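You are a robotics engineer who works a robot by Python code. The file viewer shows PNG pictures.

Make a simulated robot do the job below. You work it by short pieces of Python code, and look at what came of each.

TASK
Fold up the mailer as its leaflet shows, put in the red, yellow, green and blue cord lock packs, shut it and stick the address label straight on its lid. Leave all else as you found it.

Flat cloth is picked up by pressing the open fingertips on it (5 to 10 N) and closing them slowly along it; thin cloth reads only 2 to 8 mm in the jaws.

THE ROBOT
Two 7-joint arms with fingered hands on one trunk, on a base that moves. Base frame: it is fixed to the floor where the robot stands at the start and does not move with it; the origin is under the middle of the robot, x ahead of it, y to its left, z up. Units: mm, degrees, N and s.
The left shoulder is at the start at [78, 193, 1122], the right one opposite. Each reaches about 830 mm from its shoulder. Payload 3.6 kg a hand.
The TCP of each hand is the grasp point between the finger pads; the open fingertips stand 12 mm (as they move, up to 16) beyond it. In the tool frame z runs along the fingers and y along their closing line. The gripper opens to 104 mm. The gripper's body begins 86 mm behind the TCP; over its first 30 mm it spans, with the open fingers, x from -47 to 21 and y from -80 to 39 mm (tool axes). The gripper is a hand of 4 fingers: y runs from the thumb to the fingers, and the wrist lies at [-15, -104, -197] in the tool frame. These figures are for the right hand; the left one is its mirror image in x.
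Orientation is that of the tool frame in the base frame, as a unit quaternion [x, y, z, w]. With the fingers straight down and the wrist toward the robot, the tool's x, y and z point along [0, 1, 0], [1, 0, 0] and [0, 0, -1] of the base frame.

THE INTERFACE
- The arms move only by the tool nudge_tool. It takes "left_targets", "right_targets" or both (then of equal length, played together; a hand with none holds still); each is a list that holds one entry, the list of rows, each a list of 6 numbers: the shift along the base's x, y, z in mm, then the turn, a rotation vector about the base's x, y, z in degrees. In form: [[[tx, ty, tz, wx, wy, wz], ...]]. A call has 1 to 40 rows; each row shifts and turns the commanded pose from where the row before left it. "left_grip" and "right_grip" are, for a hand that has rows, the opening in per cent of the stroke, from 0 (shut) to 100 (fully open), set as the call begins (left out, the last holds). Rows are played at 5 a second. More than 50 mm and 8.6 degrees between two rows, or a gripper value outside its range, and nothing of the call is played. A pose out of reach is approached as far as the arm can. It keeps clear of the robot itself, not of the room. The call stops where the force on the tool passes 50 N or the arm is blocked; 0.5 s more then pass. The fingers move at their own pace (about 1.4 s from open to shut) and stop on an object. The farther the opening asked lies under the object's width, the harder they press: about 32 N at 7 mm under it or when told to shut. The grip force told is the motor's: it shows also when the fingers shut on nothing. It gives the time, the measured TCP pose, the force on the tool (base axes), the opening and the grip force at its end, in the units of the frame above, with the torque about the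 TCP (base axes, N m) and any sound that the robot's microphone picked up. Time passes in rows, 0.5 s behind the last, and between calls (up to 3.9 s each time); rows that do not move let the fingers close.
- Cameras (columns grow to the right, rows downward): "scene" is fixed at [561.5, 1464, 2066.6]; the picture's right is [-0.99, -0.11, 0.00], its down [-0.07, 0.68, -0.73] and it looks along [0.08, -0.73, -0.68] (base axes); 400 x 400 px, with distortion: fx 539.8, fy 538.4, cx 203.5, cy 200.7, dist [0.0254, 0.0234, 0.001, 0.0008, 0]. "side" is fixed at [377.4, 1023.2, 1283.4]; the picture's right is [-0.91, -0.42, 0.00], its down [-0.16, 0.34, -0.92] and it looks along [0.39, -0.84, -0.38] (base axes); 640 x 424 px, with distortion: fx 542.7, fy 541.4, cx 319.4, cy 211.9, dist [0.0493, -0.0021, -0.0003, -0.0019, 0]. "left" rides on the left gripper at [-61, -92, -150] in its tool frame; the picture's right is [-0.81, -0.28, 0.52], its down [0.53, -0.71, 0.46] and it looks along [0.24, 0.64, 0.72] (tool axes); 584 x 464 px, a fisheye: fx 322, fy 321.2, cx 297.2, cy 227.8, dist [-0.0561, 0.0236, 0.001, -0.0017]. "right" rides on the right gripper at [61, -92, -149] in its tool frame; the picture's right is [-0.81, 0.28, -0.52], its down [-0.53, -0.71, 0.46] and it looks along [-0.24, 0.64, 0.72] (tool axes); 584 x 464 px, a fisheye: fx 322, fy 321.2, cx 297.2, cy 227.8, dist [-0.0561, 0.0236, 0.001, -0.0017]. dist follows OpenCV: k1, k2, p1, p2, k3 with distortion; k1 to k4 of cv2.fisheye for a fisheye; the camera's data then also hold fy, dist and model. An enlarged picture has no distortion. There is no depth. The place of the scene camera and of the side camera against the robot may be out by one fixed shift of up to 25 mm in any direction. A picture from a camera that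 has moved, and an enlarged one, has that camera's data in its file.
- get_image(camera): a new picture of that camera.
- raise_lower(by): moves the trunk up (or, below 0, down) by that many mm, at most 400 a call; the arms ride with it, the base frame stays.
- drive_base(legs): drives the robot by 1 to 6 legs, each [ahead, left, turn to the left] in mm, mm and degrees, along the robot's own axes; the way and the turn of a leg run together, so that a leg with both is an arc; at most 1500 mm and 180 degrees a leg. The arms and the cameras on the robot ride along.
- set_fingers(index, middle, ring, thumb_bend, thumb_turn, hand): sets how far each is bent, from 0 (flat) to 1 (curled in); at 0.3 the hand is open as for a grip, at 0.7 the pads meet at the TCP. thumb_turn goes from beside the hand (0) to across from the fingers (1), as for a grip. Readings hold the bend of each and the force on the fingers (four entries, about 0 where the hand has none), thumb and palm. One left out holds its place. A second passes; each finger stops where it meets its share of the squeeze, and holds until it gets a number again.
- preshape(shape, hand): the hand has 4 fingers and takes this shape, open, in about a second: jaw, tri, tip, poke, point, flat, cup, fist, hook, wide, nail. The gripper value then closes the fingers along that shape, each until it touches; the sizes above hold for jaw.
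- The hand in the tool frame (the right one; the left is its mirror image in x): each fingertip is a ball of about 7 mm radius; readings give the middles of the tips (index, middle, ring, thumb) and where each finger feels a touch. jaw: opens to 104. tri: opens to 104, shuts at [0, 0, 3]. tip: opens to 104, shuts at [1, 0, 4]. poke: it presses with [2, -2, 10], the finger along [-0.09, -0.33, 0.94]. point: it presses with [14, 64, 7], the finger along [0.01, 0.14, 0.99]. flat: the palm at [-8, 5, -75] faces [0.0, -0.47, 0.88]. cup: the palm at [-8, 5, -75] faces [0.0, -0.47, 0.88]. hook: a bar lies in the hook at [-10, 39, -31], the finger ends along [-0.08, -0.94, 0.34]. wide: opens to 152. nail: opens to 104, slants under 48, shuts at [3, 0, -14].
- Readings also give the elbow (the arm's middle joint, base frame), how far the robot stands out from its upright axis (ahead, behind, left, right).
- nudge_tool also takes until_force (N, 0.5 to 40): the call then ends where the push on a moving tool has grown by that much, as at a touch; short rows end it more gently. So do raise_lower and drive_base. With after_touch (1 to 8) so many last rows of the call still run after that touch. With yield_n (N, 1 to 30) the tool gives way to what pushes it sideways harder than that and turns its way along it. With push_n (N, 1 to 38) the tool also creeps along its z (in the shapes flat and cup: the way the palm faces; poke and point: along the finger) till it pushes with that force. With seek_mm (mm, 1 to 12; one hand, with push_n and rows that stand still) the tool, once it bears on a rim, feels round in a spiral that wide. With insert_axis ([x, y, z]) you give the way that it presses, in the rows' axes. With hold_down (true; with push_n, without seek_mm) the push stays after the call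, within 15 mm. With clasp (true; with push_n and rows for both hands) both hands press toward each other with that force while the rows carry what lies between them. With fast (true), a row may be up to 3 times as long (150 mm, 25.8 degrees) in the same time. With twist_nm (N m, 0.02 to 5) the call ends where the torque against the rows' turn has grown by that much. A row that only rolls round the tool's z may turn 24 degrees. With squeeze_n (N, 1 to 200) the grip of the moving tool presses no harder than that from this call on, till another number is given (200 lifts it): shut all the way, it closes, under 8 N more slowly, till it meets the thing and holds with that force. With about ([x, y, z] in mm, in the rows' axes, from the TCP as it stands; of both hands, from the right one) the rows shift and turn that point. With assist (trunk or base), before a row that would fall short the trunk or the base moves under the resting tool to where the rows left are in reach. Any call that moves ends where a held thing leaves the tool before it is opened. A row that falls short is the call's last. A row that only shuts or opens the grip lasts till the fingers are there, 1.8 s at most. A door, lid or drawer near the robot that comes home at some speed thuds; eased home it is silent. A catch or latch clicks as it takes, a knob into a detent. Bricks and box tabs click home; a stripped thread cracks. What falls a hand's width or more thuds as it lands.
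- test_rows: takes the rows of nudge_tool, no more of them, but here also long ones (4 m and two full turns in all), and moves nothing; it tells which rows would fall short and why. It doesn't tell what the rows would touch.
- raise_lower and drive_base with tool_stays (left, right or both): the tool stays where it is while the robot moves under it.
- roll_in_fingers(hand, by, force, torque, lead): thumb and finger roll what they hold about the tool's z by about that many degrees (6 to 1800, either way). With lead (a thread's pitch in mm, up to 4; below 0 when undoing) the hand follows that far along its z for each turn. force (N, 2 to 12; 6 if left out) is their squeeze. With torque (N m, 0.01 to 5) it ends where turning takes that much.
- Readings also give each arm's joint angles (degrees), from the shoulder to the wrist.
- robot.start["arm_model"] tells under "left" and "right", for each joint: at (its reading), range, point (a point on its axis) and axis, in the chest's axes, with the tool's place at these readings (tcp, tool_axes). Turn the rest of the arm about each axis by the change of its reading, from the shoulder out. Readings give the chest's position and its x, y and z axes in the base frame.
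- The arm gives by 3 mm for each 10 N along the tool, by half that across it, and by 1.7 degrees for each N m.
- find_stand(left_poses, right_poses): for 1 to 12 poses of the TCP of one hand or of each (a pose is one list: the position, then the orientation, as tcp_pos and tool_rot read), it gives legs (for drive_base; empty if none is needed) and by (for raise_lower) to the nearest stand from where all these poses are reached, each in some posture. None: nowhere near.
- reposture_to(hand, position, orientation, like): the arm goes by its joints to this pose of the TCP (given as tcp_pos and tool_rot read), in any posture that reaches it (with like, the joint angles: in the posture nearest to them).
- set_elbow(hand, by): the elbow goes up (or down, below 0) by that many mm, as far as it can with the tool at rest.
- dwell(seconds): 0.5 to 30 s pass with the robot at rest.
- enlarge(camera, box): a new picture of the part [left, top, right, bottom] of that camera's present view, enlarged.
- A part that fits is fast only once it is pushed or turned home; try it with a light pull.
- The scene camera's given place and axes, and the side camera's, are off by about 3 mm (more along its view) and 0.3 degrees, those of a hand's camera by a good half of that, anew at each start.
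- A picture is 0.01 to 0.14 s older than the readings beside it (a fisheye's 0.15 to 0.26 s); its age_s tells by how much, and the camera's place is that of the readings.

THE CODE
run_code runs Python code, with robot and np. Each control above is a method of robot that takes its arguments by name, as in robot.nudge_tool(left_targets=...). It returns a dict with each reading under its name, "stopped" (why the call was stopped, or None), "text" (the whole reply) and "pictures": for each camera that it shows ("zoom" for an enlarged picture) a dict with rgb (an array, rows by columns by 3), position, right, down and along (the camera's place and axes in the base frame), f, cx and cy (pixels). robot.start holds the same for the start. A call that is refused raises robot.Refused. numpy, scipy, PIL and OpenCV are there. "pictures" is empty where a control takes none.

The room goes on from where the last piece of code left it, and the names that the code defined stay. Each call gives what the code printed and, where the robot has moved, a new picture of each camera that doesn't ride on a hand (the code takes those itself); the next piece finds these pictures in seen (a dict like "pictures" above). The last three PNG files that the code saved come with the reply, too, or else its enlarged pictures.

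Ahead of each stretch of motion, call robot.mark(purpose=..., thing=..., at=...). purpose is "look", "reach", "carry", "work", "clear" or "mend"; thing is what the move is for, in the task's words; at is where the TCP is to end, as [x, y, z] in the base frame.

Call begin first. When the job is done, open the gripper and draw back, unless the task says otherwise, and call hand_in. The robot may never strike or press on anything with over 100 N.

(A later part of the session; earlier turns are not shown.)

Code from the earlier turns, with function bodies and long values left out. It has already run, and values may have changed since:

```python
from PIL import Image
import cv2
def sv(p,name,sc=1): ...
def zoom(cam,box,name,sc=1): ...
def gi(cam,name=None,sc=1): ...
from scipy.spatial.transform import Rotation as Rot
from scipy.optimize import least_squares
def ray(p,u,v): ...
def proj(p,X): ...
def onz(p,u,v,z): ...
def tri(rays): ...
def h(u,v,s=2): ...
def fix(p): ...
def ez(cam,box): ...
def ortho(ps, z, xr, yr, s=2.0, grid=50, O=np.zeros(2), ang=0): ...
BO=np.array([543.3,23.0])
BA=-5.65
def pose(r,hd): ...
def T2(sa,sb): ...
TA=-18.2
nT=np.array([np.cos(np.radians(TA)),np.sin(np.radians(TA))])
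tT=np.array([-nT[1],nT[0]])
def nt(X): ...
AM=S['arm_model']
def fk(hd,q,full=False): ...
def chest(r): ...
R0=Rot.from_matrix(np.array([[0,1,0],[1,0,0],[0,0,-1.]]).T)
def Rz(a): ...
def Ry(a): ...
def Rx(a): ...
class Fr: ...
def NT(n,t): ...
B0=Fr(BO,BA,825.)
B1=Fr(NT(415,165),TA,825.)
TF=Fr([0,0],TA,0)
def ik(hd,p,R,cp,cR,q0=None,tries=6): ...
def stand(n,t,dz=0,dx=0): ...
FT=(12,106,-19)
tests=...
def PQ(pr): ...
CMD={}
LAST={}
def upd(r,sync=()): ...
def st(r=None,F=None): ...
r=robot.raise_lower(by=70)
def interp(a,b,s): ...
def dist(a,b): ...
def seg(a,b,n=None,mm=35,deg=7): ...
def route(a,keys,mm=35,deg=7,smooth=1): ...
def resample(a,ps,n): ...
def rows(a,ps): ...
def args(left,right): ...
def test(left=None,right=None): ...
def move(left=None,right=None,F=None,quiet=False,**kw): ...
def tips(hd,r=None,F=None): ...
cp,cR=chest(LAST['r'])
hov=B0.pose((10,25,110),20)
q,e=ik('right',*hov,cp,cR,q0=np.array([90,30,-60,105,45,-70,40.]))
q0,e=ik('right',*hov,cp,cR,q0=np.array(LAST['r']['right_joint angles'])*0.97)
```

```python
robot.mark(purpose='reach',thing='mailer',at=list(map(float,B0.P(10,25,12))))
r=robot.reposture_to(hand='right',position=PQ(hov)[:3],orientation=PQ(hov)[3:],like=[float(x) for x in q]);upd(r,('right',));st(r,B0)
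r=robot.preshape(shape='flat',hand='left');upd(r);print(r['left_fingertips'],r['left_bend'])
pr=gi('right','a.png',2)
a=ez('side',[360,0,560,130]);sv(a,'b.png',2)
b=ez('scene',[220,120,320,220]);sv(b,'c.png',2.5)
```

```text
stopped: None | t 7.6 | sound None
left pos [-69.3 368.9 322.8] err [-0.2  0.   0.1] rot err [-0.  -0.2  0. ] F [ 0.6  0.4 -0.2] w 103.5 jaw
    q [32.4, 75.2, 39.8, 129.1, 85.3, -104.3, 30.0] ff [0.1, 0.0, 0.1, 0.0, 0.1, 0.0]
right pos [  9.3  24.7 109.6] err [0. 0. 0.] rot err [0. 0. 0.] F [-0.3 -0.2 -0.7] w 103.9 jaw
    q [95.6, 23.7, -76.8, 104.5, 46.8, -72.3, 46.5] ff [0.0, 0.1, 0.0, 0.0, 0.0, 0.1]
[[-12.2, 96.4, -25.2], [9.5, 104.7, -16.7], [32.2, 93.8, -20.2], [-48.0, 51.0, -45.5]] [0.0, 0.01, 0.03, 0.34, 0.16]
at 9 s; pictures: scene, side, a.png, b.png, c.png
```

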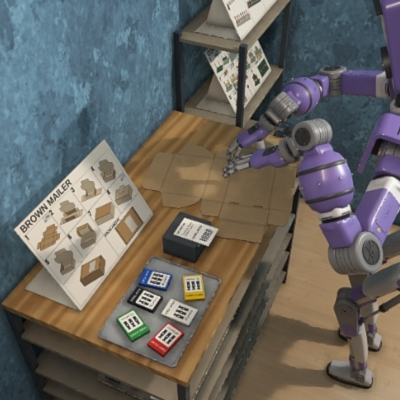

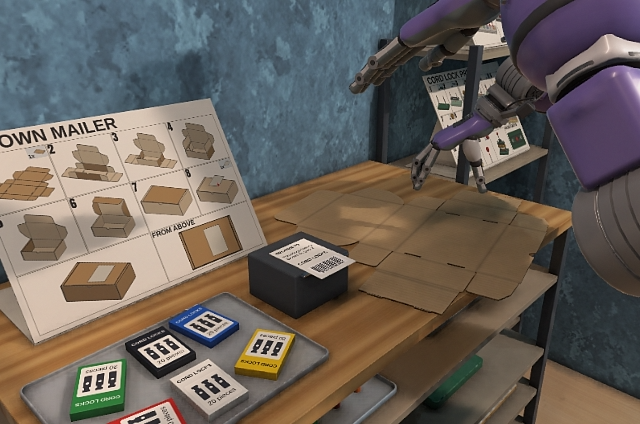

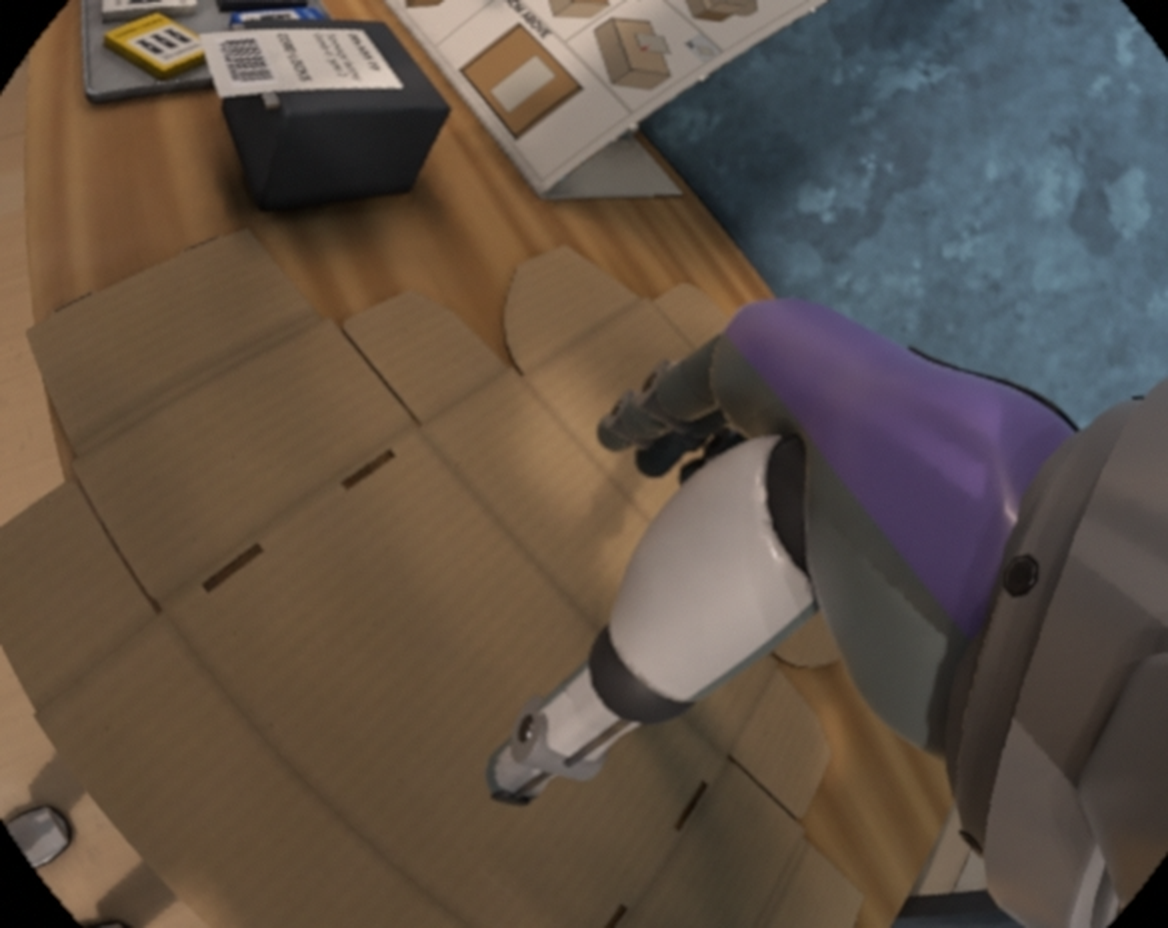

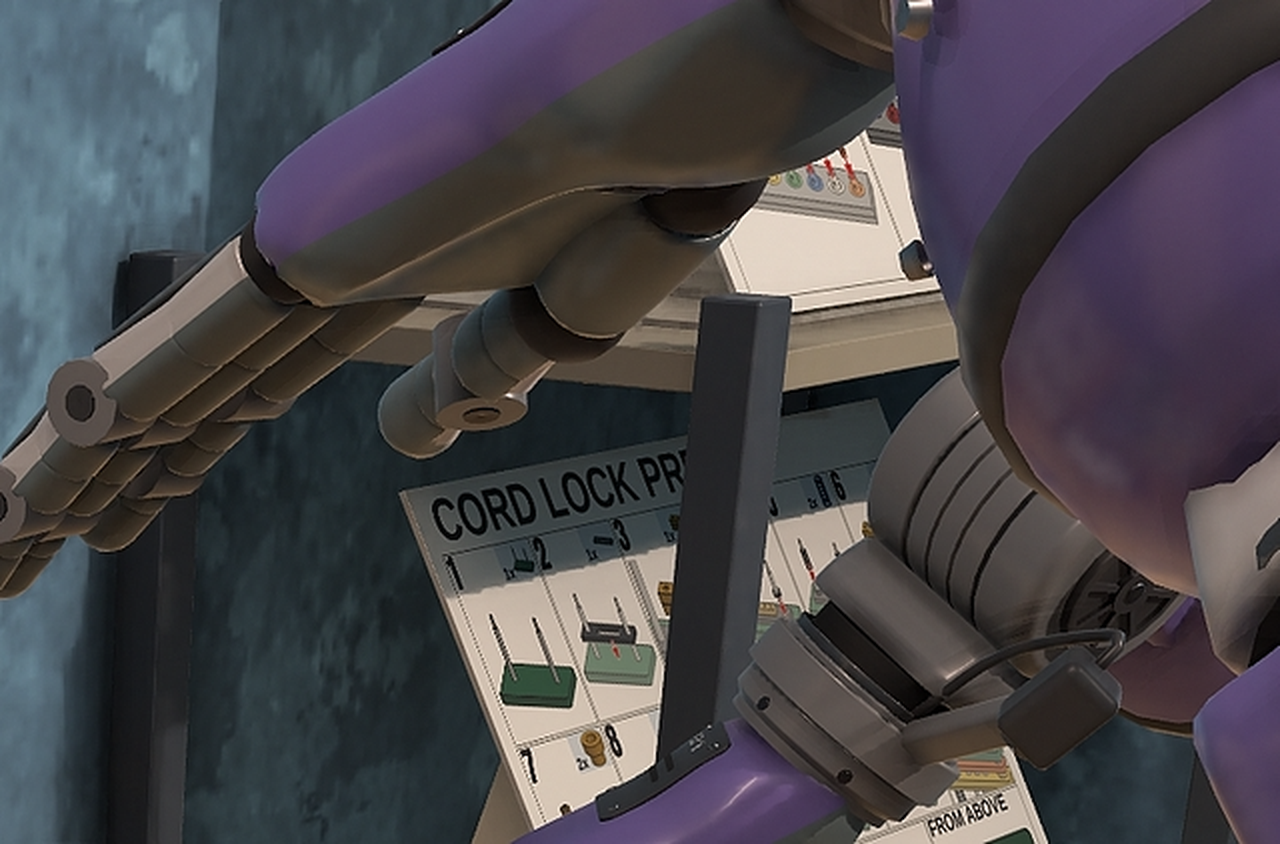

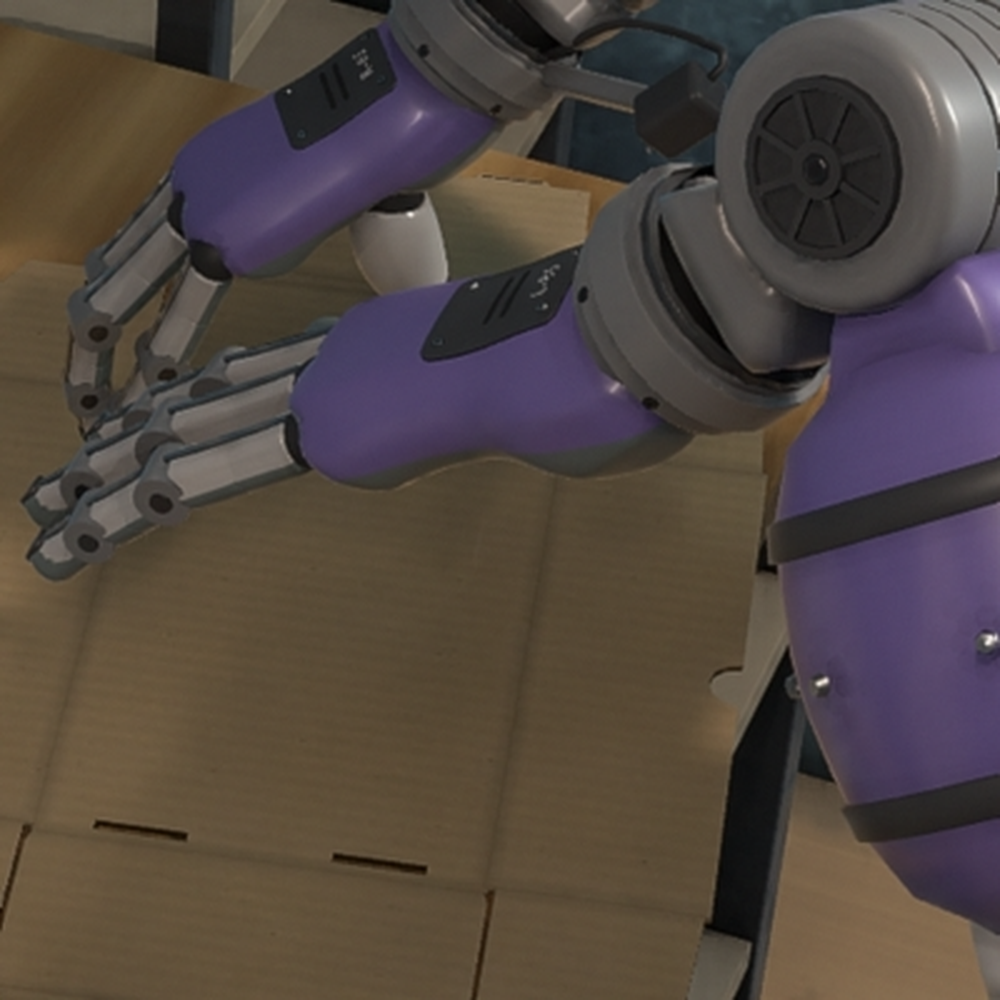

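```python
# ---------- mailer model (box frame, w=0 on top of floor)
def Hinge(pt,ax,deg):
    R=Rot.from_rotvec(np.array(ax,float)*np.radians(deg)).as_matrix();M=np.eye(4);pt=np.array([pt[0],pt[1],-1.5]);M[:3,:3]=R;M[:3,3]=pt-R@pt;return M
def mailer(**a):
    g=lambda k:a.get(k,0)
    Mb=Hinge((a.get('piv',-32),0),(0,-1,0),g('tilt'))
    out={'base':(Mb,[(-77,-122),(77,-122),(77,122),(-77,122)])}
    Mf=Mb@Hinge((-77,0),(0,1,0),g('f'));out['front']=(Mf,[(-77,-119),(-77,119),(-152,119),(-152,-119)])
    Mk=Mb@Hinge((77,0),(0,-1,0),g('b'));out['back']=(Mk,[(77,-119),(152,-119),(152,119),(77,119)])
    Ml=Mk@Hinge((152,0),(0,-1,0),g('lid'));out['lid']=(Ml,[(152,-111),(301,-111),(301,111),(152,111)])
    Mt=Ml@Hinge((301,0),(0,-1,0),g('tuck'));out['tuck']=(Mt,[(301,-106),(350,-106),(364,-101),(370,-86),(370,86),(364,101),(350,106),(301,106)])
    for s,n in((1,'L'),(-1,'R')):
        ear=[(81,119),(81,187),(86,192),(134,192),(146,166),(150,119)]
        out['ef'+n]=(Mf@Hinge((0,119*s),(s,0,0),g('ef'+n)),[(-u,v*s) for u,v in ear])
        out['eb'+n]=(Mk@Hinge((0,119*s),(s,0,0),g('eb'+n)),[(u,v*s) for u,v in ear])
        out['d'+n]=(Ml@Hinge((0,111*s),(s,0,0),g('d'+n)),[(u,v*s) for u,v in[(155,111),(159,128),(172,146),(192,162),(218,177),(271,177),(294,111)]])
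        Mo=Mb@Hinge((0,122*s),(s,0,0),g('s'+n));out['s'+n]=(Mo,[(u,v*s) for u,v in[(-78,122),(78,122),(78,197),(-78,197)]])
        Mi=Mo@Hinge((0,197*s),(s,0,0),g('i'+n)/2)@Hinge((0,204*s),(s,0,0),g('i'+n)/2)
        out['i'+n]=(Mi,[(u,v*s) for u,v in[(-74,204),(74,204),(71,278),(-71,278)]])
    return out
def mpts(M,poly): return (M@np.array([[u,v,-1.5,1] for u,v in poly]).T).T[:,:3]
def overlay(p,F,m,sc=2,caps=None):
    im=np.array(Image.fromarray(p['rgb']).resize((int(p['rgb'].shape[1]*sc),int(p['rgb'].shape[0]*sc)),Image.LANCZOS))
    im=np.clip((im/255.)**0.8*255,0,255).astype(np.uint8).copy()
    for k,(M,poly) in (m or {}).items():
        X=F.P(mpts(M,poly));X=np.vstack([X,X[:1]])
        X=np.vstack([np.linspace(X[i],X[i+1],8) for i in range(len(X)-1)])
        uv=(proj(p,X)+.5)*sc-.5
        cv2.polylines(im,[np.round(uv*8).astype(np.int32)],False,(0,255,255),1,cv2.LINE_AA,3)
    if caps is not None:
        for X,r_ in zip(*caps[:2]):
            uv=(proj(p,X)[0]+.5)*sc-.5;d=np.linalg.norm(X-p['position'])
            cv2.circle(im,tuple(int(x) for x in uv),int(r_/d*p['f']*sc),(255,255,0),1)
    return Image.fromarray(im)
# ---------- hand model (right hand, tool frame)
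MCP=np.array([[11,29,-84],[-10,34,-84],[-31,28,-80.]])
def finger(m,t,L=(45,27,23)):
    d=t-m;D=np.linalg.norm(d);e=d/D;n=np.cross(e,[-1,0,0]);n/=np.linalg.norm(n)
    if n@np.array([0,e[2],-e[1]])<0:n=-n
    best=None
    for a in np.radians(np.arange(0,120,2.)):
        p1=np.array([L[0],0]);p2=p1+L[1]*np.array([np.cos(a),-np.sin(a)]);p3=p2+L[2]*np.array([np.cos(1.7*a),-np.sin(1.7*a)])
        if np.linalg.norm(p3)<=D:break
    g=-np.arctan2(p3[1],p3[0]);Rr=np.array([[np.cos(g),-np.sin(g)],[np.sin(g),np.cos(g)]])
    return [m]+[m+e*x[0]+n*x[1] for x in(Rr@p1,Rr@p2)]+[t]
def handpts(hd,tp):
    s=1 if hd=='right' else -1;tp=np.array(tp,float)*[s,1,1];P=[];Rr=[];N=[]
    def cap(a,b,r0,r1,n,name):
        for k in np.linspace(0,1,n):P.append(np.array(a)*(1-k)+np.array(b)*k);Rr.append(r0+(r1-r0)*k);N.append(name)
    for i,nm in enumerate(('index','middle','ring')):
        j=finger(MCP[i],tp[i]);cap(j[0],j[1],9,8.5,7,nm+'P');cap(j[1],j[2],8.5,8,5,nm+'M');cap(j[2],j[3],7.5,7,5,nm+'D')
        cap(MCP[i]+[0,-5,-3],[MCP[i][0]*.8-3,-42,-120],13,18,7,'palm')
    c=np.array([4,-32,-102.]);mid=c+(tp[3]-c)*.5
    cap(c,mid,17,13,6,'thumbP');cap(mid,tp[3],10,8,8,'thumbD')
    cap([-15,-62,-142],[-15,-70,-152],41,41,2,'flange');cap([-15,-104,-197],[-15,-104,-197],55,55,1,'wrist');cap([61,-95,-157],[61,-95,-157],22,22,1,'cam')
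    return np.array(P)*[s,1,1],np.array(Rr),N
def place(H,ps): return ps[0]+ps[1].apply(H[0]),H[1],H[2]
def dpoly(X,M,poly):
    L=(np.linalg.inv(M)@np.c_[X,np.ones(len(X))].T).T[:,:3];q=np.array(poly,float);a=q;b=np.roll(q,-1,0);e=b-a
    w=L[:,None,:2]-a[None];tt=np.clip((w*e).sum(-1)/(e*e).sum(-1),0,1);d=np.linalg.norm(w-tt[...,None]*e,axis=-1).min(1)
    cr=e[None,:,0]*w[...,1]-e[None,:,1]*w[...,0];ins=(cr>=0).all(1)|(cr<=0).all(1);d[ins]=0
    return np.hypot(d,L[:,2]+1.5)-1.5
ZT=822.
def dbox(X,lo,hi):
    X=TF.inv(X);d=np.maximum(np.array(lo)-X,X-np.array(hi));return np.linalg.norm(np.maximum(d,0),axis=1)+np.minimum(d.max(1),0)
def clear(C,F=None,m=None,other=None,lim=12):
    X,r_,N=C;out=[]
    obs={'table':dbox(X,[383,-110,300],[965,974,ZT]),'printer':dbox(X,[497,490,ZT],[640,613,902]),'shelf':dbox(X,[668,-700,0],[965,-122,1160])}
    if m:
        Xb=F.inv(X)
        for k,(M,poly) in m.items():obs[k]=dpoly(Xb,M,poly)
    if other is not None: obs['OTHER']=(np.linalg.norm(X[:,None]-other[0][None],axis=-1)-other[1][None]).min(1)
    for k,d in obs.items():
        d=d-r_;i=d.argmin()
        if d[i]<(lim if k!='OTHER' else 40):out.append(f'{k}:{N[i]} {d[i]:.0f}')
    return out
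FLAT_L=np.array(LAST['r']['left_fingertips']);mir=lambda t:np.array(t,float)*[-1,1,1]
def jawtips(w,hd='right'):
    y=w/2+7;dz=4*np.sin(np.pi*w/104)
    t=np.array([[6,y,3.5+dz],[-11,y,4.5+dz],[-28,y,0+dz],[0,-y-.5,2.5+dz]]);return t if hd=='right' else mir(t)
HF={'left':handpts('left',FLAT_L),'right':handpts('right',mir(FLAT_L))}
def HJ(hd,w):return handpts(hd,jawtips(w,hd))
def front_pose(th,F=B0,v=70,r=52,d=8.5,yaw=-40,pitch=15):
    t=np.radians(th);return F.pose((-77-r*np.cos(t)-d*np.sin(t),v,-1.5+r*np.sin(t)-d*np.cos(t)),yaw,pitch,tip=FLAT_L[2]*.5+FLAT_L[1]*.5)
holdp=B0.pose((12,25,15),20)
oth=place(HJ('right',70),holdp)
for th,d in[(0,30),(15,20),(30,12),(50,9),(70,9),(90,9),(110,9),(120,9)]:
    print(th,clear(place(HF['left'],front_pose(th,d=d)),B0,mailer(f=th),oth),clear(oth,B0,{k:v for k,v in mailer(f=th).items() if k in('front','efL','efR')}))
pre=B0.pose((-185,120,-20),-40,15,tip=FLAT_L[1]);pre0=B0.pose((-190,140,60),-40,15,tip=FLAT_L[1])
test(left=route(CMD['left'],[pre0,pre,front_pose(0,d=30)])+[front_pose(t) for t in range(10,111,10)])
overlay(pr,B0,mailer()).save('a.png')
a=ez('side',[330,0,560,200]);overlay(a,B0,mailer(),2,caps=[np.concatenate(x) for x in zip(place(HF['left'],CMD['left'])[:2],place(HJ('right',104),CMD['right'])[:2])]).save('b.png')
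```

```text
0 ['table:ringD 8', 'front:ringM -8', 'efL:ringP 5'] ['table:middleD 3']
15 ['table:ringD 11', 'front:ringM -9', 'efL:ringM 10'] ['table:middleD 3']
30 ['front:ringM -8'] ['table:middleD 3']
50 ['front:ringM -8'] ['table:middleD 3']
70 ['front:ringD -2'] ['table:middleD 3']
90 ['front:ringD -2'] ['table:middleD 3']
110 ['front:ringD -2'] ['table:middleD 3']
120 ['front:ringD -2', 'OTHER:middleD 40'] ['table:middleD 3', 'front:thumbP 1']
left hand would fall short: row 3, 4, 5, 6, 7, 8, 9, 10, 11, 12, 13, 14, 15 (row 3: joint 4 at its end (1 is at the shoulder); short by 24.0 mm and 2.0 degrees; another posture of the arm reaches the last pose; with assist the robot looks for a place from which the rows are in reach)
left fingertips at the last pose, as now bent (base frame): [[457.0, 81.0, 880.0], [481.0, 88.0, 875.0], [488.0, 112.0, 875.0], [398.0, 89.0, 888.0]]
at 9 s; pictures: scene, side, a.png, b.png
```

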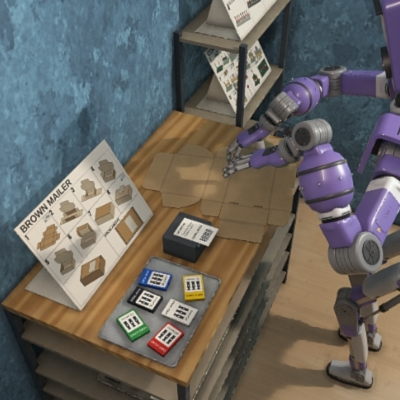

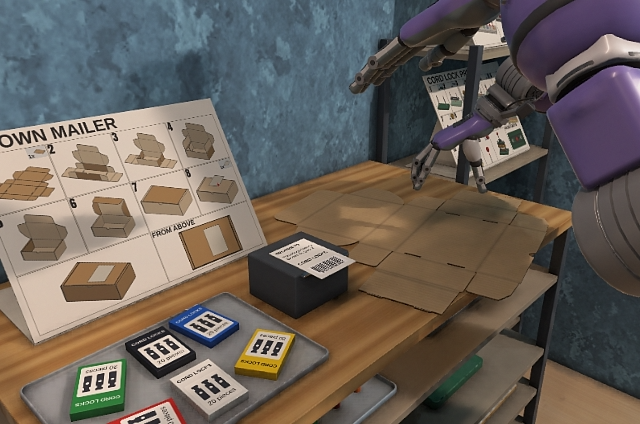

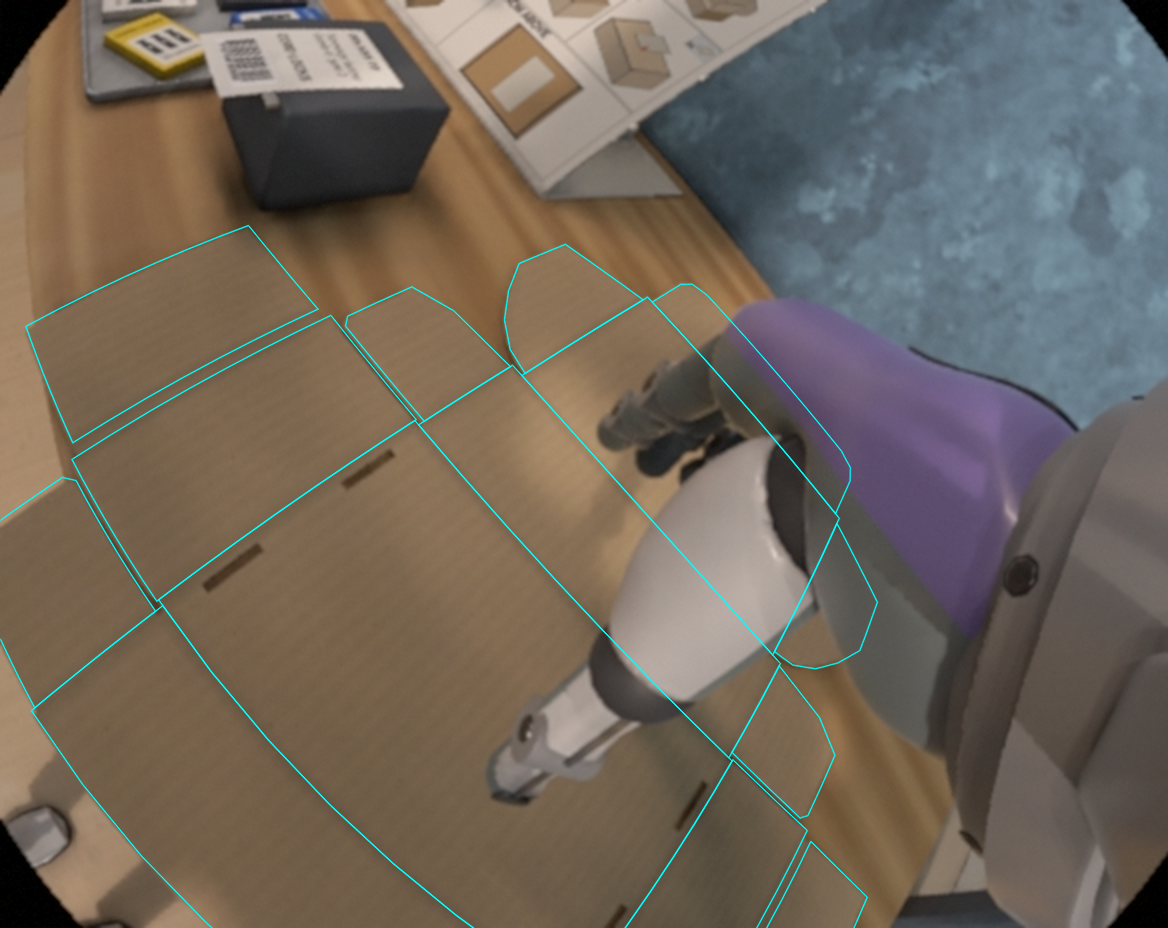

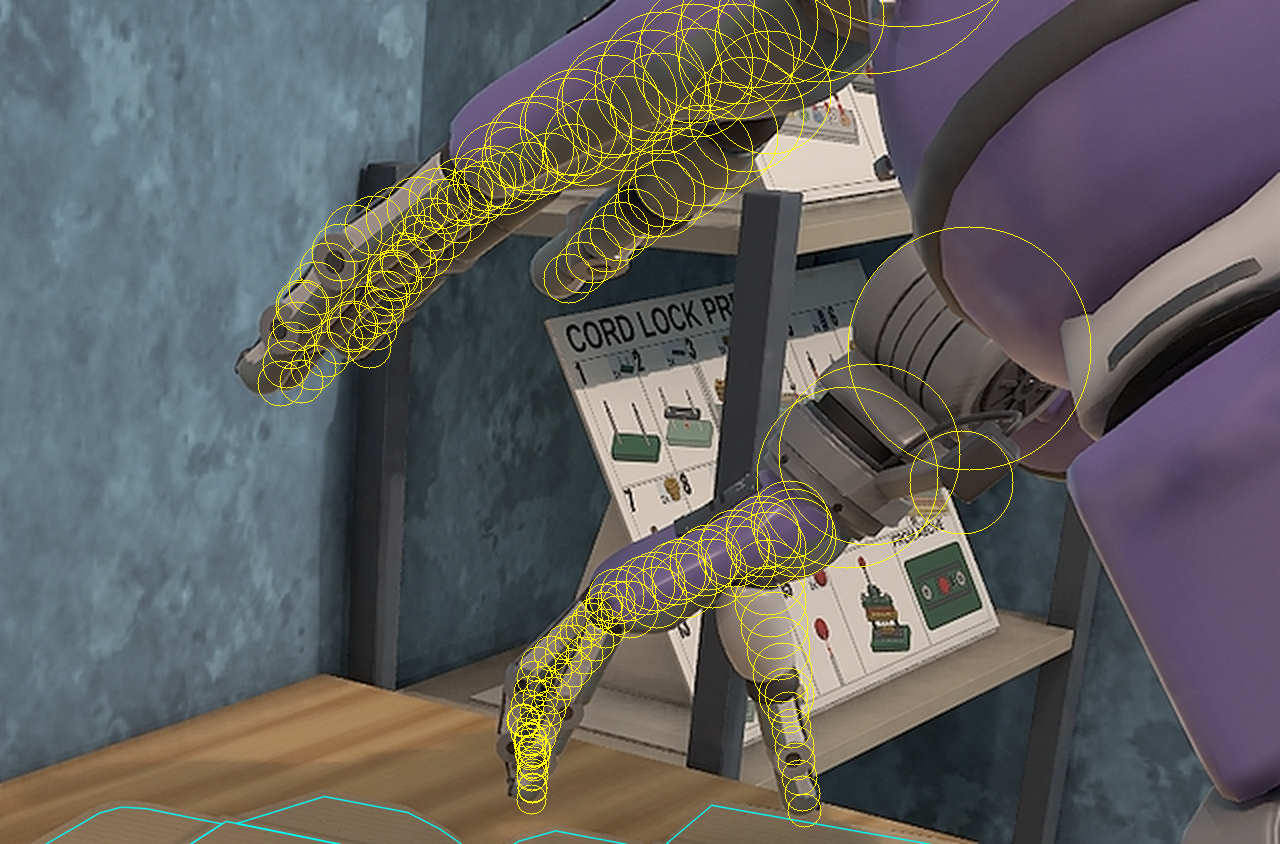

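```python
def wd(hd,ps,r=None):
    cp,cR=chest(r or LAST['r']);s=1 if hd=='left' else -1
    sh=cp+cR@np.array([20,192.6*s,0]);return [round(float(np.linalg.norm(p+R.apply([15*s,-104,-197])-sh))) for p,R in ps]
mid=B0.pose((-110,330,90),-30,10,tip=FLAT_L[1])
pre=B0.pose((-178,130,-36),-40,15,tip=FLAT_L[1])
pre1=B0.pose((-180,220,20),-40,15,tip=FLAT_L[1])
pa=route(CMD['left'],[mid,pre1,pre],mm=40)
print(wd('left',pa+[front_pose(0,d=30)]+[front_pose(t) for t in range(10,111,10)]))
for p in pa:print(B0.inv(p[0]),clear(place(HF['left'],p),B0,mailer()))
test(left=pa+seg(pre,front_pose(0,d=36))+[front_pose(t,d=np.interp(t,[0,30,60],[36,18,9])) for t in range(10,111,10)])
```

```text
[286, 262, 243, 230, 224, 226, 235, 245, 247, 247, 252, 258, 265, 274, 288, 294, 264, 256, 249, 242, 237, 234, 233, 234, 236, 241, 247]
[-85.6 369.3 289.3] []
[-102.2  369.6  255.9] []
[-118.7  370.   222.5] []
[-135.3  370.4  189. ] []
[-151.9  370.8  155.6] []
[-168.4  371.1  122.2] []
[-185.   371.5   88.8] []
[-201.1  365.7   58.8] []
[-216.2  347.6   35.7] []
[-230.9  323.4   16.1] []
[-245.6  299.2   -3.6] []
[-256.4  273.5  -23. ] []
[-259.6  245.   -41.9] []
[-258.9  215.   -60.6] []
[-258.3  185.   -79.2] []
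left hand would fall short: row 4, 5, 6, 7, 8, 9, 10, 11, 12, 13, 14, 15, 16, 19 (row 4: joint 4 at its end (1 is at the shoulder); short by 35.0 mm and 2.0 degrees; another posture of the arm reaches the last pose; with assist the robot looks for a place from which the rows are in reach)
left fingertips at the last pose, as now bent (base frame): [[457.0, 81.0, 880.0], [480.0, 88.0, 875.0], [488.0, 112.0, 875.0], [398.0, 89.0, 888.0]]
at 9 s; pictures: scene, side
```

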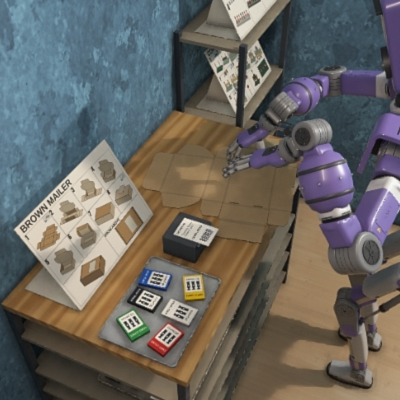

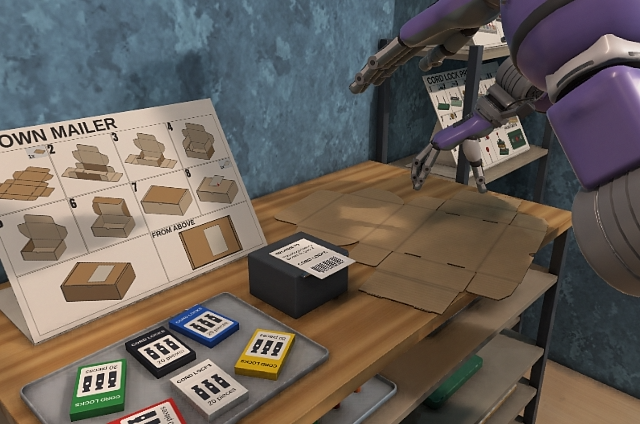

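```python
for q4 in(144,140,135,130,90,30,2):
    q=np.array(AM['left']['at']);q[3]=q4;P=fk('left',q,True)[2];print(q4,np.linalg.norm(P[5]-P[1]).round())
def front_path(yaw,pitch,end=110,v=70):
    return [front_pose(t,d=np.interp(t,[0,30,60],[36,18,9]),yaw=yaw,pitch=pitch,v=v) for t in np.arange(0,end+1,10)]
for yaw,pitch in[(-40,15),(-50,20),(-60,20),(-50,28),(-60,28),(-70,25),(-40,30)]:
    print(yaw,pitch,wd('left',front_path(yaw,pitch)))
```

```text
144 242.0
140 261.0
135 284.0
130 307.0
90 466.0
30 595.0
2 601.0
-40 15 [299, 283, 268, 255, 245, 238, 234, 233, 234, 236, 240, 246]
-50 20 [324, 308, 293, 280, 271, 264, 261, 260, 261, 263, 268, 274]
-60 20 [338, 322, 307, 295, 287, 282, 280, 280, 282, 286, 291, 298]
-50 28 [356, 340, 325, 311, 302, 295, 290, 288, 289, 291, 294, 300]
-60 28 [369, 354, 339, 326, 317, 311, 308, 308, 309, 312, 316, 322]
-70 25 [377, 361, 347, 336, 328, 324, 322, 323, 325, 329, 335, 342]
-40 30 [359, 343, 327, 313, 303, 294, 289, 286, 285, 286, 289, 293]
at 9 s; pictures: none, as the robot has not moved
```

```python
WL=(15,-104,-197);WR=(-15,-104,-197)
YW,PT=-50,28
k1=TF.pose((275,570,1190),-18,14,tip=WL);k2=TF.pose((230,540,1020),YW+12.5,PT,tip=WL)
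pre1=B0.pose((-178,135,25),YW,PT,tip=FLAT_L[1]);pre=B0.pose((-176,112,-28),YW,PT,tip=FLAT_L[1])
pa=route(CMD['left'],[k1,k2,pre1,(pre[0],pre[1],25)],mm=42,smooth=2)
def fp(t): return front_pose(t,d=np.interp(t,[0,20,45],[25,15,9]),yaw=YW,pitch=PT,v=70)
fpth=seg(pre,fp(0),3)+[fp(t) for t in range(10,111,10)]
print(wd('left',pa+fpth))
for p in pa:print(B0.inv(p[0]+p[1].apply(FLAT_L[1])),clear(place(HF['left'],p),B0,mailer(),oth))
for p,t in zip(fpth,[0,0,0]+list(range(10,111,10))):print(t,B0.inv(p[0]+p[1].apply(FLAT_L[1])),clear(place(HF['left'],p),B0,mailer(f=t),oth))
test(left=pa+fpth)
```

```text
[301, 294, 291, 289, 285, 283, 286, 289, 288, 284, 283, 289, 299, 313, 328, 344, 343, 344, 346, 331, 318, 308, 299, 294, 290, 288, 289, 291, 294, 300]
[ 43.5 338.1 314.4] []
[ 50.9 321.7 289.9] []
[ 55.7 305.1 265.2] []
[ 53.  286.2 239.9] []
[ 39.6 263.7 213.9] []
[ 18.7 239.1 187.5] []
[ -4.8 215.5 161. ] []
[-30.4 195.6 135.8] []
[-58.5 180.6 112.4] []
[-88.1 168.6  90.3] []
[-118.   157.4   68.5] []
[-146.1  146.4   47. ] []
[-166.5  136.3   26.5] []
[-175.4  127.6    7.6] ['efL:ringD 11']
[-176.7  119.7  -10.3] []
[-176.  112.  -28.] []
0 [-162.    94.1  -27.2] ['front:ringM 10', 'efL:ringM 8']
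0 [-148.    76.3  -26.3] ['front:ringM -2', 'efL:ringM -1']
0 [-134.1   58.4  -25.5] ['table:ringD 6', 'front:ringP -9', 'efL:ringP -4']
10 [-136.8   58.4  -11.2] ['table:ringD 8', 'front:ringM -10', 'efL:ringP -2']
20 [-136.1   58.4    3.2] ['table:ringD 8', 'front:ringM -9', 'efL:ringP 1']
30 [-133.4   58.4   14.6] ['front:ringM -8', 'efL:ringM 3']
40 [-128.5   58.4   25.1] ['front:ringM -7', 'efL:ringM 4']
50 [-122.4   58.4   33.6] ['front:ringM -6', 'efL:ringM 6']
60 [-115.9   58.4   40. ] ['front:ringD -3', 'efL:ringM 9']
70 [-108.3   58.4   45.3] ['front:ringD -4']
80 [-100.    58.4   49.2] ['front:ringD -4']
90 [-91.1  58.4  51.5] ['front:ringD -5']
100 [-81.9  58.4  52.3] ['front:ringD -5']
110 [-72.7  58.4  51.5] ['front:ringD -5']
every row is in reach
left fingertips at the last pose, as now bent (base frame): [[453.0, 86.0, 879.0], [478.0, 89.0, 876.0], [490.0, 111.0, 874.0], [396.0, 106.0, 876.0]]
at 9 s; pictures: scene, side
```

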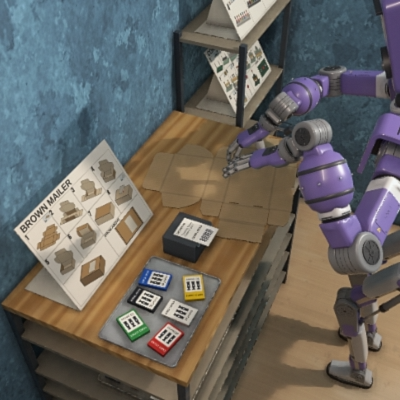

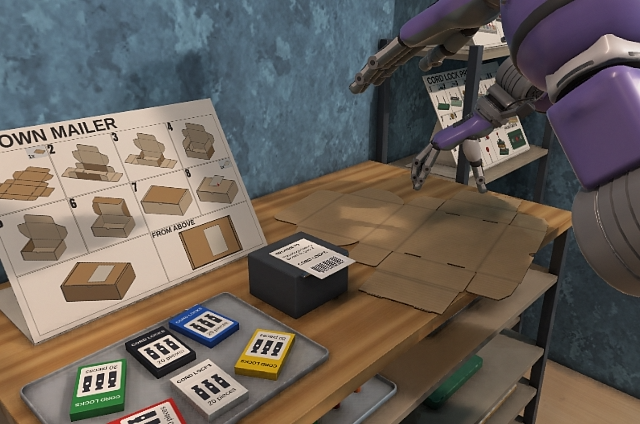

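```python
robot.mark(purpose='reach',thing='mailer',at=list(map(float,pre[0])))
hp=B0.pose((14,25,26),20)
r=move(left=pa,right=seg(CMD['right'],hp,len(pa)),right_grip=68,F=B0)
print(r['right_fingertips'],tips('right',F=B0))
r=move(right=seg(CMD['right'],B0.pose((14,25,4),20),8),until_force=3,F=B0)
print(tips('right',F=B0))
```

```text
["left joints allow a turn about the tool's z of: [270.0, -30.0]", "right joints allow a turn about the tool's z of: [130.0, -110.0]"]
stopped: None | t 12.6 | sound None
left pos [-235.9  170.6  -91.2] err [ 1.7 -0.3  0.7] rot err [ 0.1 -0.1  0.1] F [ 0.4 -0.7  0.4] w 0.0 flat
    q [-26.0, 12.6, 6.1, 121.4, 88.5, -33.2, -89.2] ff [0.0, 0.0, 0.1, 0.0, 0.0, 0.0]
right pos [14.1 25.9 27.2] err [0.2 0.9 1.2] rot err [-0.2 -0.1  0.3] F [ 0.8 -0.8  0.1] w 73.4 jaw
    q [87.8, 22.4, -80.8, 98.1, 38.1, -64.1, 46.0] ff [0.0, 0.1, 0.0, 0.0, 0.1, 0.1]
[[5.8, 41.1, 4.5], [-11.0, 41.7, 3.8], [-26.9, 42.2, 0.6], [-0.2, -42.8, 2.9]] [[ 50.7  45.6  22.7]
 [ 57.1  30.   23.5]
 [ 63.   15.3  26.8]
 [-26.   10.9  24.3]]
["right joints allow a turn about the tool's z of: [130.0, -110.0]", "stopped in row 8 (right hand): the force on the tool changed by as much as was asked; the commanded pose now lies on the row's line, as far along as the tool got"]
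stopped: stopped in row 8 (right hand): the force on the tool changed by as much as was asked; the commanded pose now lies on the row's line, as far along as the tool got | t 14.8 | sound None
left pos [-236.2  170.6  -91.1] err [ 1.4 -0.3  0.8] rot err [-0.1 -0.2  0.1] F [-0.6 -0.3  1.5] w 0.0 flat
    q [-26.0, 12.6, 6.2, 121.4, 88.5, -33.2, -89.2] ff [0.0, 0.0, 0.0, 0.0, 0.1, 0.1]
right pos [14.7 25.6 10.1] err [0. 0. 0.] rot err [0. 0. 0.] F [-0.5 -0.3  1.3] w 54.7 jaw
    q [86.1, 22.0, -81.2, 96.4, 36.6, -62.4, 45.6] ff [1.1, 0.0, 0.0, 0.0, 0.1, 0.0]
[[ 45.5  43.3   5.5]
 [ 53.9  27.4   6.1]
 [ 63.5  14.9   9.7]
 [-13.1  15.    7.6]]
at 15 s; pictures: scene, side
```

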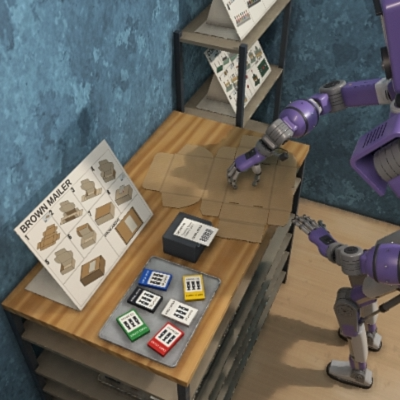

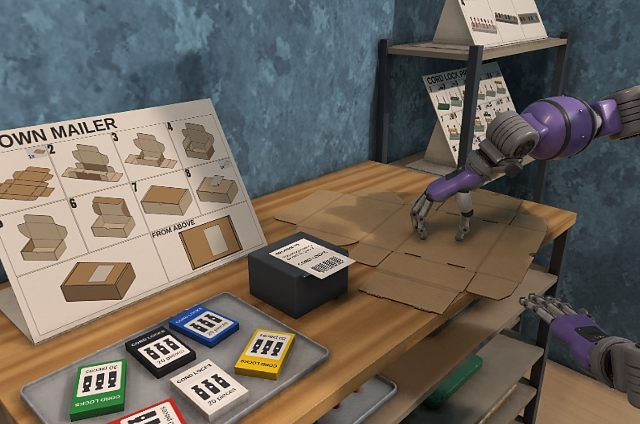

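```python
print(LAST['r']['text'])
a=ez('side',[390,160,510,260]);sv(a,'a.png',2)
```

```text
time_s: 14.8
left_tcp_pos: [325.0, 216.0, 733.9]
left_tool_rot: [0.926, 0.287, 0.073, 0.232]
left_contact_force: [-0.6, -0.2, 1.5]
left_ft_torque: [0.0, 0.01, -0.01]
left_gripper_width: 0.0
left_finger_force: 0.0
left_shape: flat
left_bend: [0.0, 0.0, 0.0, 0.7, 0.0]
left_finger forces: [0.0, 0.0, 0.0, 0.0, 0.1, 0.1]
left_fingertips: [[-12.2, 96.4, -25.2], [10.4, 106.1, -18.8], [32.3, 97.4, -24.1], [-41.6, 57.0, -47.1]]
left_joint angles: [-26.0, 12.6, 6.2, 121.4, 88.5, -33.2, -89.2]
left_elbow: [-12.5, 462.8, 981.7]
right_tcp_pos: [560.4, 47.0, 835.1]
right_tool_rot: [0.612, 0.791, 0.0, 0.002]
right_contact_force: [-0.5, -0.3, 1.3]
right_ft_torque: [0.02, -0.05, -0.03]
right_gripper_width: 54.7
right_finger_force: 11.2
right_shape: jaw
right_bend: [0.48, 0.46, 0.43, 0.49, 1.0]
right_finger forces: [1.1, 0.0, 0.0, 0.0, 0.1, 0.0]
right_fingertips: [[6.0, 35.1, 4.7], [-11.8, 37.5, 4.1], [-26.9, 42.2, 0.6], [-0.3, -29.7, 2.4]]
right_touch: [[10.4, 37.1, 11.2], -, -, -]
right_joint angles: [86.1, 22.0, -81.2, 96.4, 36.6, -62.4, 45.6]
right_elbow: [272.4, -213.6, 1043.3]
right joints allow a turn about the tool's z of: [130.0, -110.0]
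trunk travel left (down, up): [-424.0, 112.0]
robot x, y, heading: [49.9, 162.6, -18.5]
stands out: [594.0, 260.0, 340.0, 346.0]
chest position: [94.9, 146.9, 1200.7]
chest axes: [[0.8522, -0.2836, -0.4396], [0.3158, 0.9488, 0.0001], [0.4171, -0.1389, 0.8982]]
stopped in row 8 (right hand): the force on the tool changed by as much as was asked; the commanded pose now lies on the row's line, as far along as the tool got
at 15 s; pictures: a.png
```

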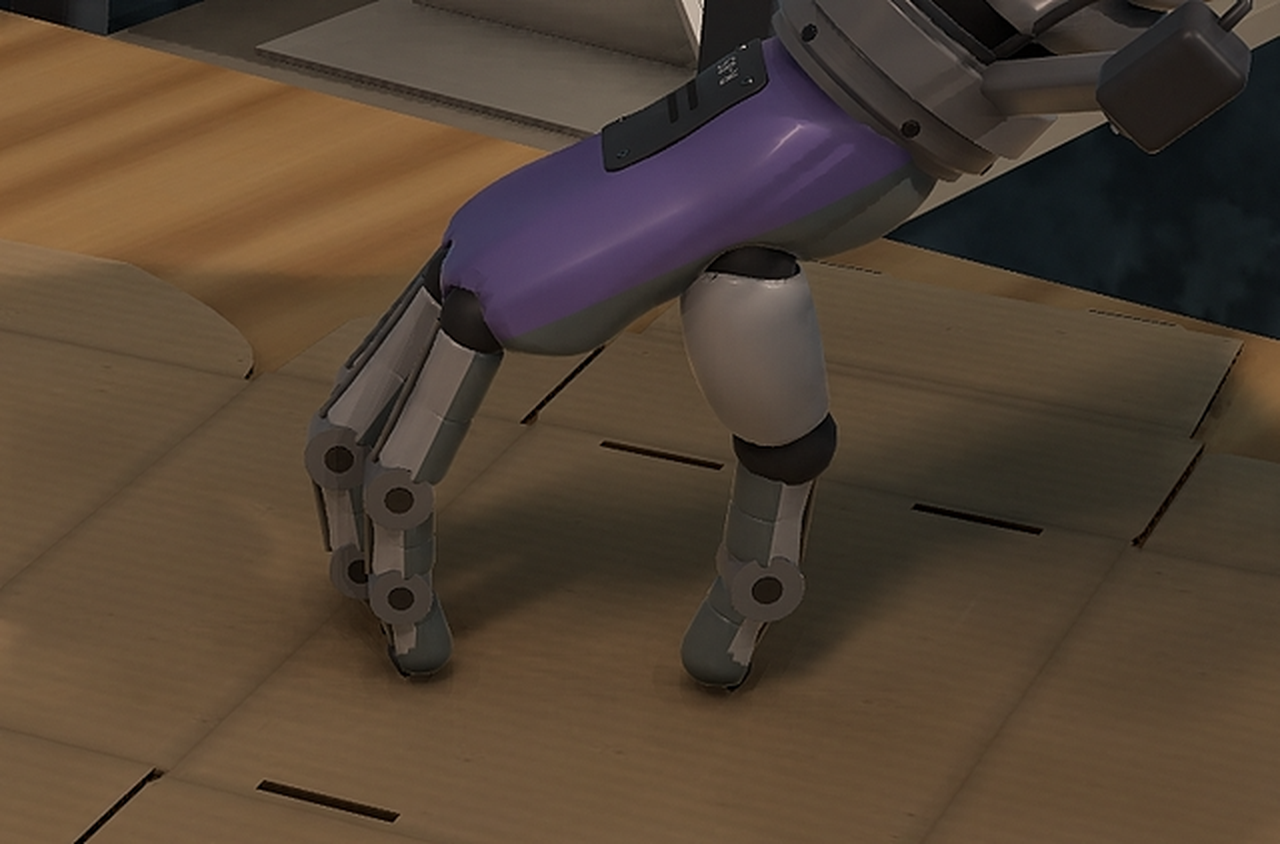

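```python
B0=Fr(BO,BA,823.8);B1=Fr(NT(415,165),TA,823.8);ZT=820.8
FLAT_L=np.array(LAST['r']['left_fingertips']);HF={'left':handpts('left',FLAT_L),'right':handpts('right',mir(FLAT_L))}
robot.mark(purpose='work',thing='mailer',at=list(map(float,CMD['right'][0])))
p,R=CMD['right']
r=move(right=seg(CMD['right'],(p,B0.ori(20,1.5)),4),push_n=8,hold_down=True,F=B0)
print(tips('right',F=B0),r['right_fingertips'],r['right_finger_force'])
```

```text
["right joints allow a turn about the tool's z of: [130.0, -110.0]", 'stopped in row 2 (right hand): the held thing left the tool; the commanded pose is now the measured one']
stopped: stopped in row 2 (right hand): the held thing left the tool; the commanded pose is now the measured one | t 15.6 | sound None
left pos [-235.9  170.6  -90. ] err [ 1.7 -0.3  0.7] rot err [-0.1 -0.1  0.1] F [-0.3 -1.   0.1] w 0.0 flat
    q [-26.0, 12.6, 6.2, 121.4, 88.5, -33.2, -89.2] ff [0.0, 0.2, 0.0, 0.0, 0.0, 0.0]
right pos [14.5 26.  11.5] err [0. 0. 0.] rot err [0. 0. 0.] F [ 0.1  0.4 -0.3] w 68.6 jaw
    q [86.1, 21.9, -81.2, 96.4, 36.5, -62.4, 45.6] ff [0.0, 0.2, 0.1, 0.0, 0.0, 0.1]
[[ 53.6  47.4   7.6]
 [ 58.7  30.5   7.9]
 [ 64.6  15.6  11.8]
 [-25.9  11.5   8.5]] [[6.6, 44.1, 3.9], [-11.0, 43.0, 3.7], [-27.0, 43.4, -0.1], [0.4, -42.9, 3.0]] 0.0
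at 16 s; pictures: scene, side
```

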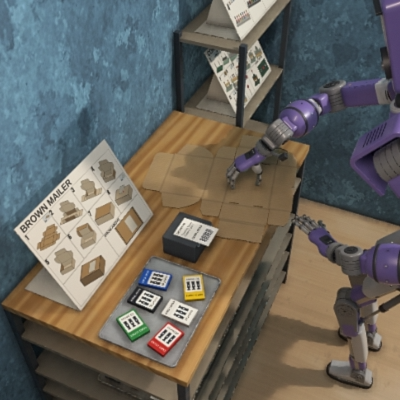

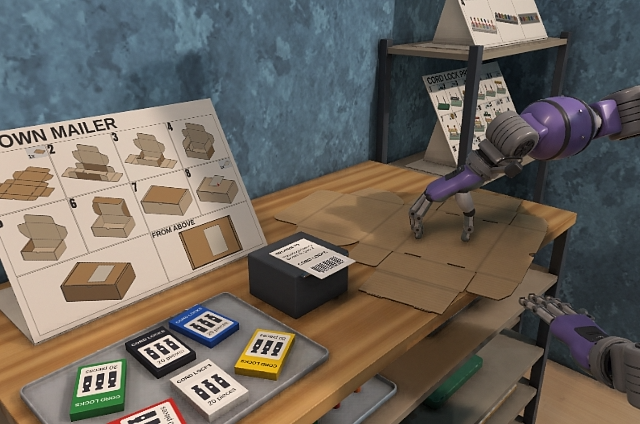

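```python
p,R=CMD['right']
r=move(right=seg(CMD['right'],(p+B0.R.apply([2,0,0]),B0.ori(20,1.0)),6),right_grip=76,push_n=8,hold_down=True,F=B0)
print(tips('right',F=B0),r['right_fingertips'],r['right_finger_force'],r['right_bend'])
```

```text
["right joints allow a turn about the tool's z of: [130.0, -110.0]"]
stopped: None | t 17.3 | sound None
left pos [-237.2  171.3  -90.8] err [ 0.5  0.5 -0.1] rot err [-0.2 -0.1 -0.1] F [0.3 0.2 0.7] w 0.0 flat
    q [-26.0, 12.6, 6.2, 121.4, 88.5, -33.2, -89.2] ff [0.0, 0.1, 0.0, 0.0, 0.1, 0.1]
right pos [15.3 25.6 11.2] err [0. 0. 0.] rot err [0. 0. 0.] F [-2.5 -1.  10.7] w 78.0 jaw
    q [85.7, 22.1, -80.9, 96.2, 36.2, -61.6, 45.5] ff [0.9, 0.0, 0.1, 0.0, 9.4, 0.0]
[[ 49.7  45.5   7. ]
 [ 59.4  30.2   7.9]
 [ 68.4  16.5  12.4]
 [-26.4  10.7   6.9]] [[6.7, 39.2, 4.6], [-11.0, 43.0, 3.7], [-27.0, 46.7, -0.8], [0.4, -44.3, 3.9]] 9.2 [0.44, 0.42, 0.4, 0.39, 0.99]
at 17 s; pictures: scene, side
```

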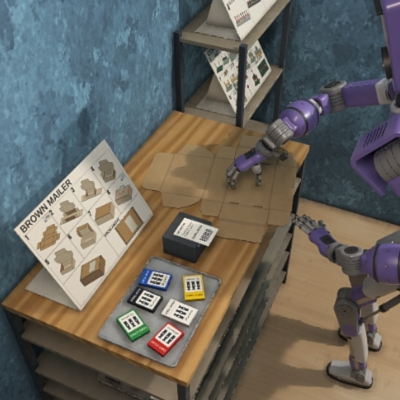

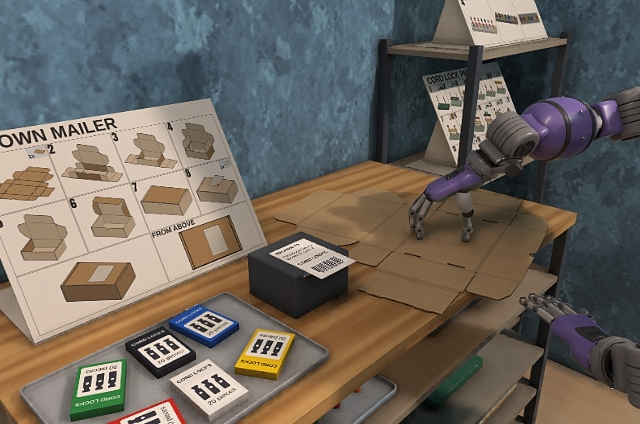

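```python
def fp(t,d=None,r=54):
    d=np.interp(t,[0,20,45],[24,14,8.5]) if d is None else d;v=np.interp(t,[0,15,70],[74,74,45]);a=np.radians(t)
    return B0.pose((-77-r*np.cos(a)-d*np.sin(a),v,-1.5+r*np.sin(a)-d*np.cos(a)),YW,PT,tip=FLAT_L[2])
robot.mark(purpose='work',thing='mailer front wall',at=list(map(float,fp(110)[0])))
r=move(left=seg(CMD['left'],fp(0),4)+[fp(t) for t in(5,12,20,28,36,44,50)],F=B0)
print(tips('left',F=B0),r.get('left_touch'))
a=ez('side',[380,170,580,320]);overlay(a,B0,mailer(f=50)).save('a.png')
pr=gi('right');overlay(pr,B0,mailer(f=50)).save('b.png')
```

```text
["left joints allow a turn about the tool's z of: [270.0, -20.0]", 'stopped in row 3 (right hand): the held thing left the tool; the commanded pose is now the measured one']
stopped: stopped in row 3 (right hand): the held thing left the tool; the commanded pose is now the measured one | t 18.2 | sound None
left pos [-230.8  160.3  -92.7] err [0. 0. 0.] rot err [0. 0. 0.] F [ 0.8  0.2 -0.1] w 0.0 flat
    q [-24.2, 12.3, 4.3, 121.2, 84.9, -32.3, -86.2] ff [0.0, 0.0, 0.0, 0.0, 0.0, 0.0]
right pos [16.6 27.  10.3] err [ 1.5  1.2 -0.9] rot err [-0.  -0.4 -0.2] F [ 0.6 -0.5  4. ] w 78.0 jaw
    q [85.5, 22.0, -80.9, 96.0, 35.7, -61.3, 45.7] ff [0.0, 1.9, 0.1, 0.0, 2.1, 0.0]
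[[-193.3   96.4  -24.9]
 [-168.5  102.1  -26. ]
 [-158.3  123.9  -25.4]
 [-244.8  112.1  -24.3]] None
at 18 s; pictures: scene, side, a.png, b.png
```

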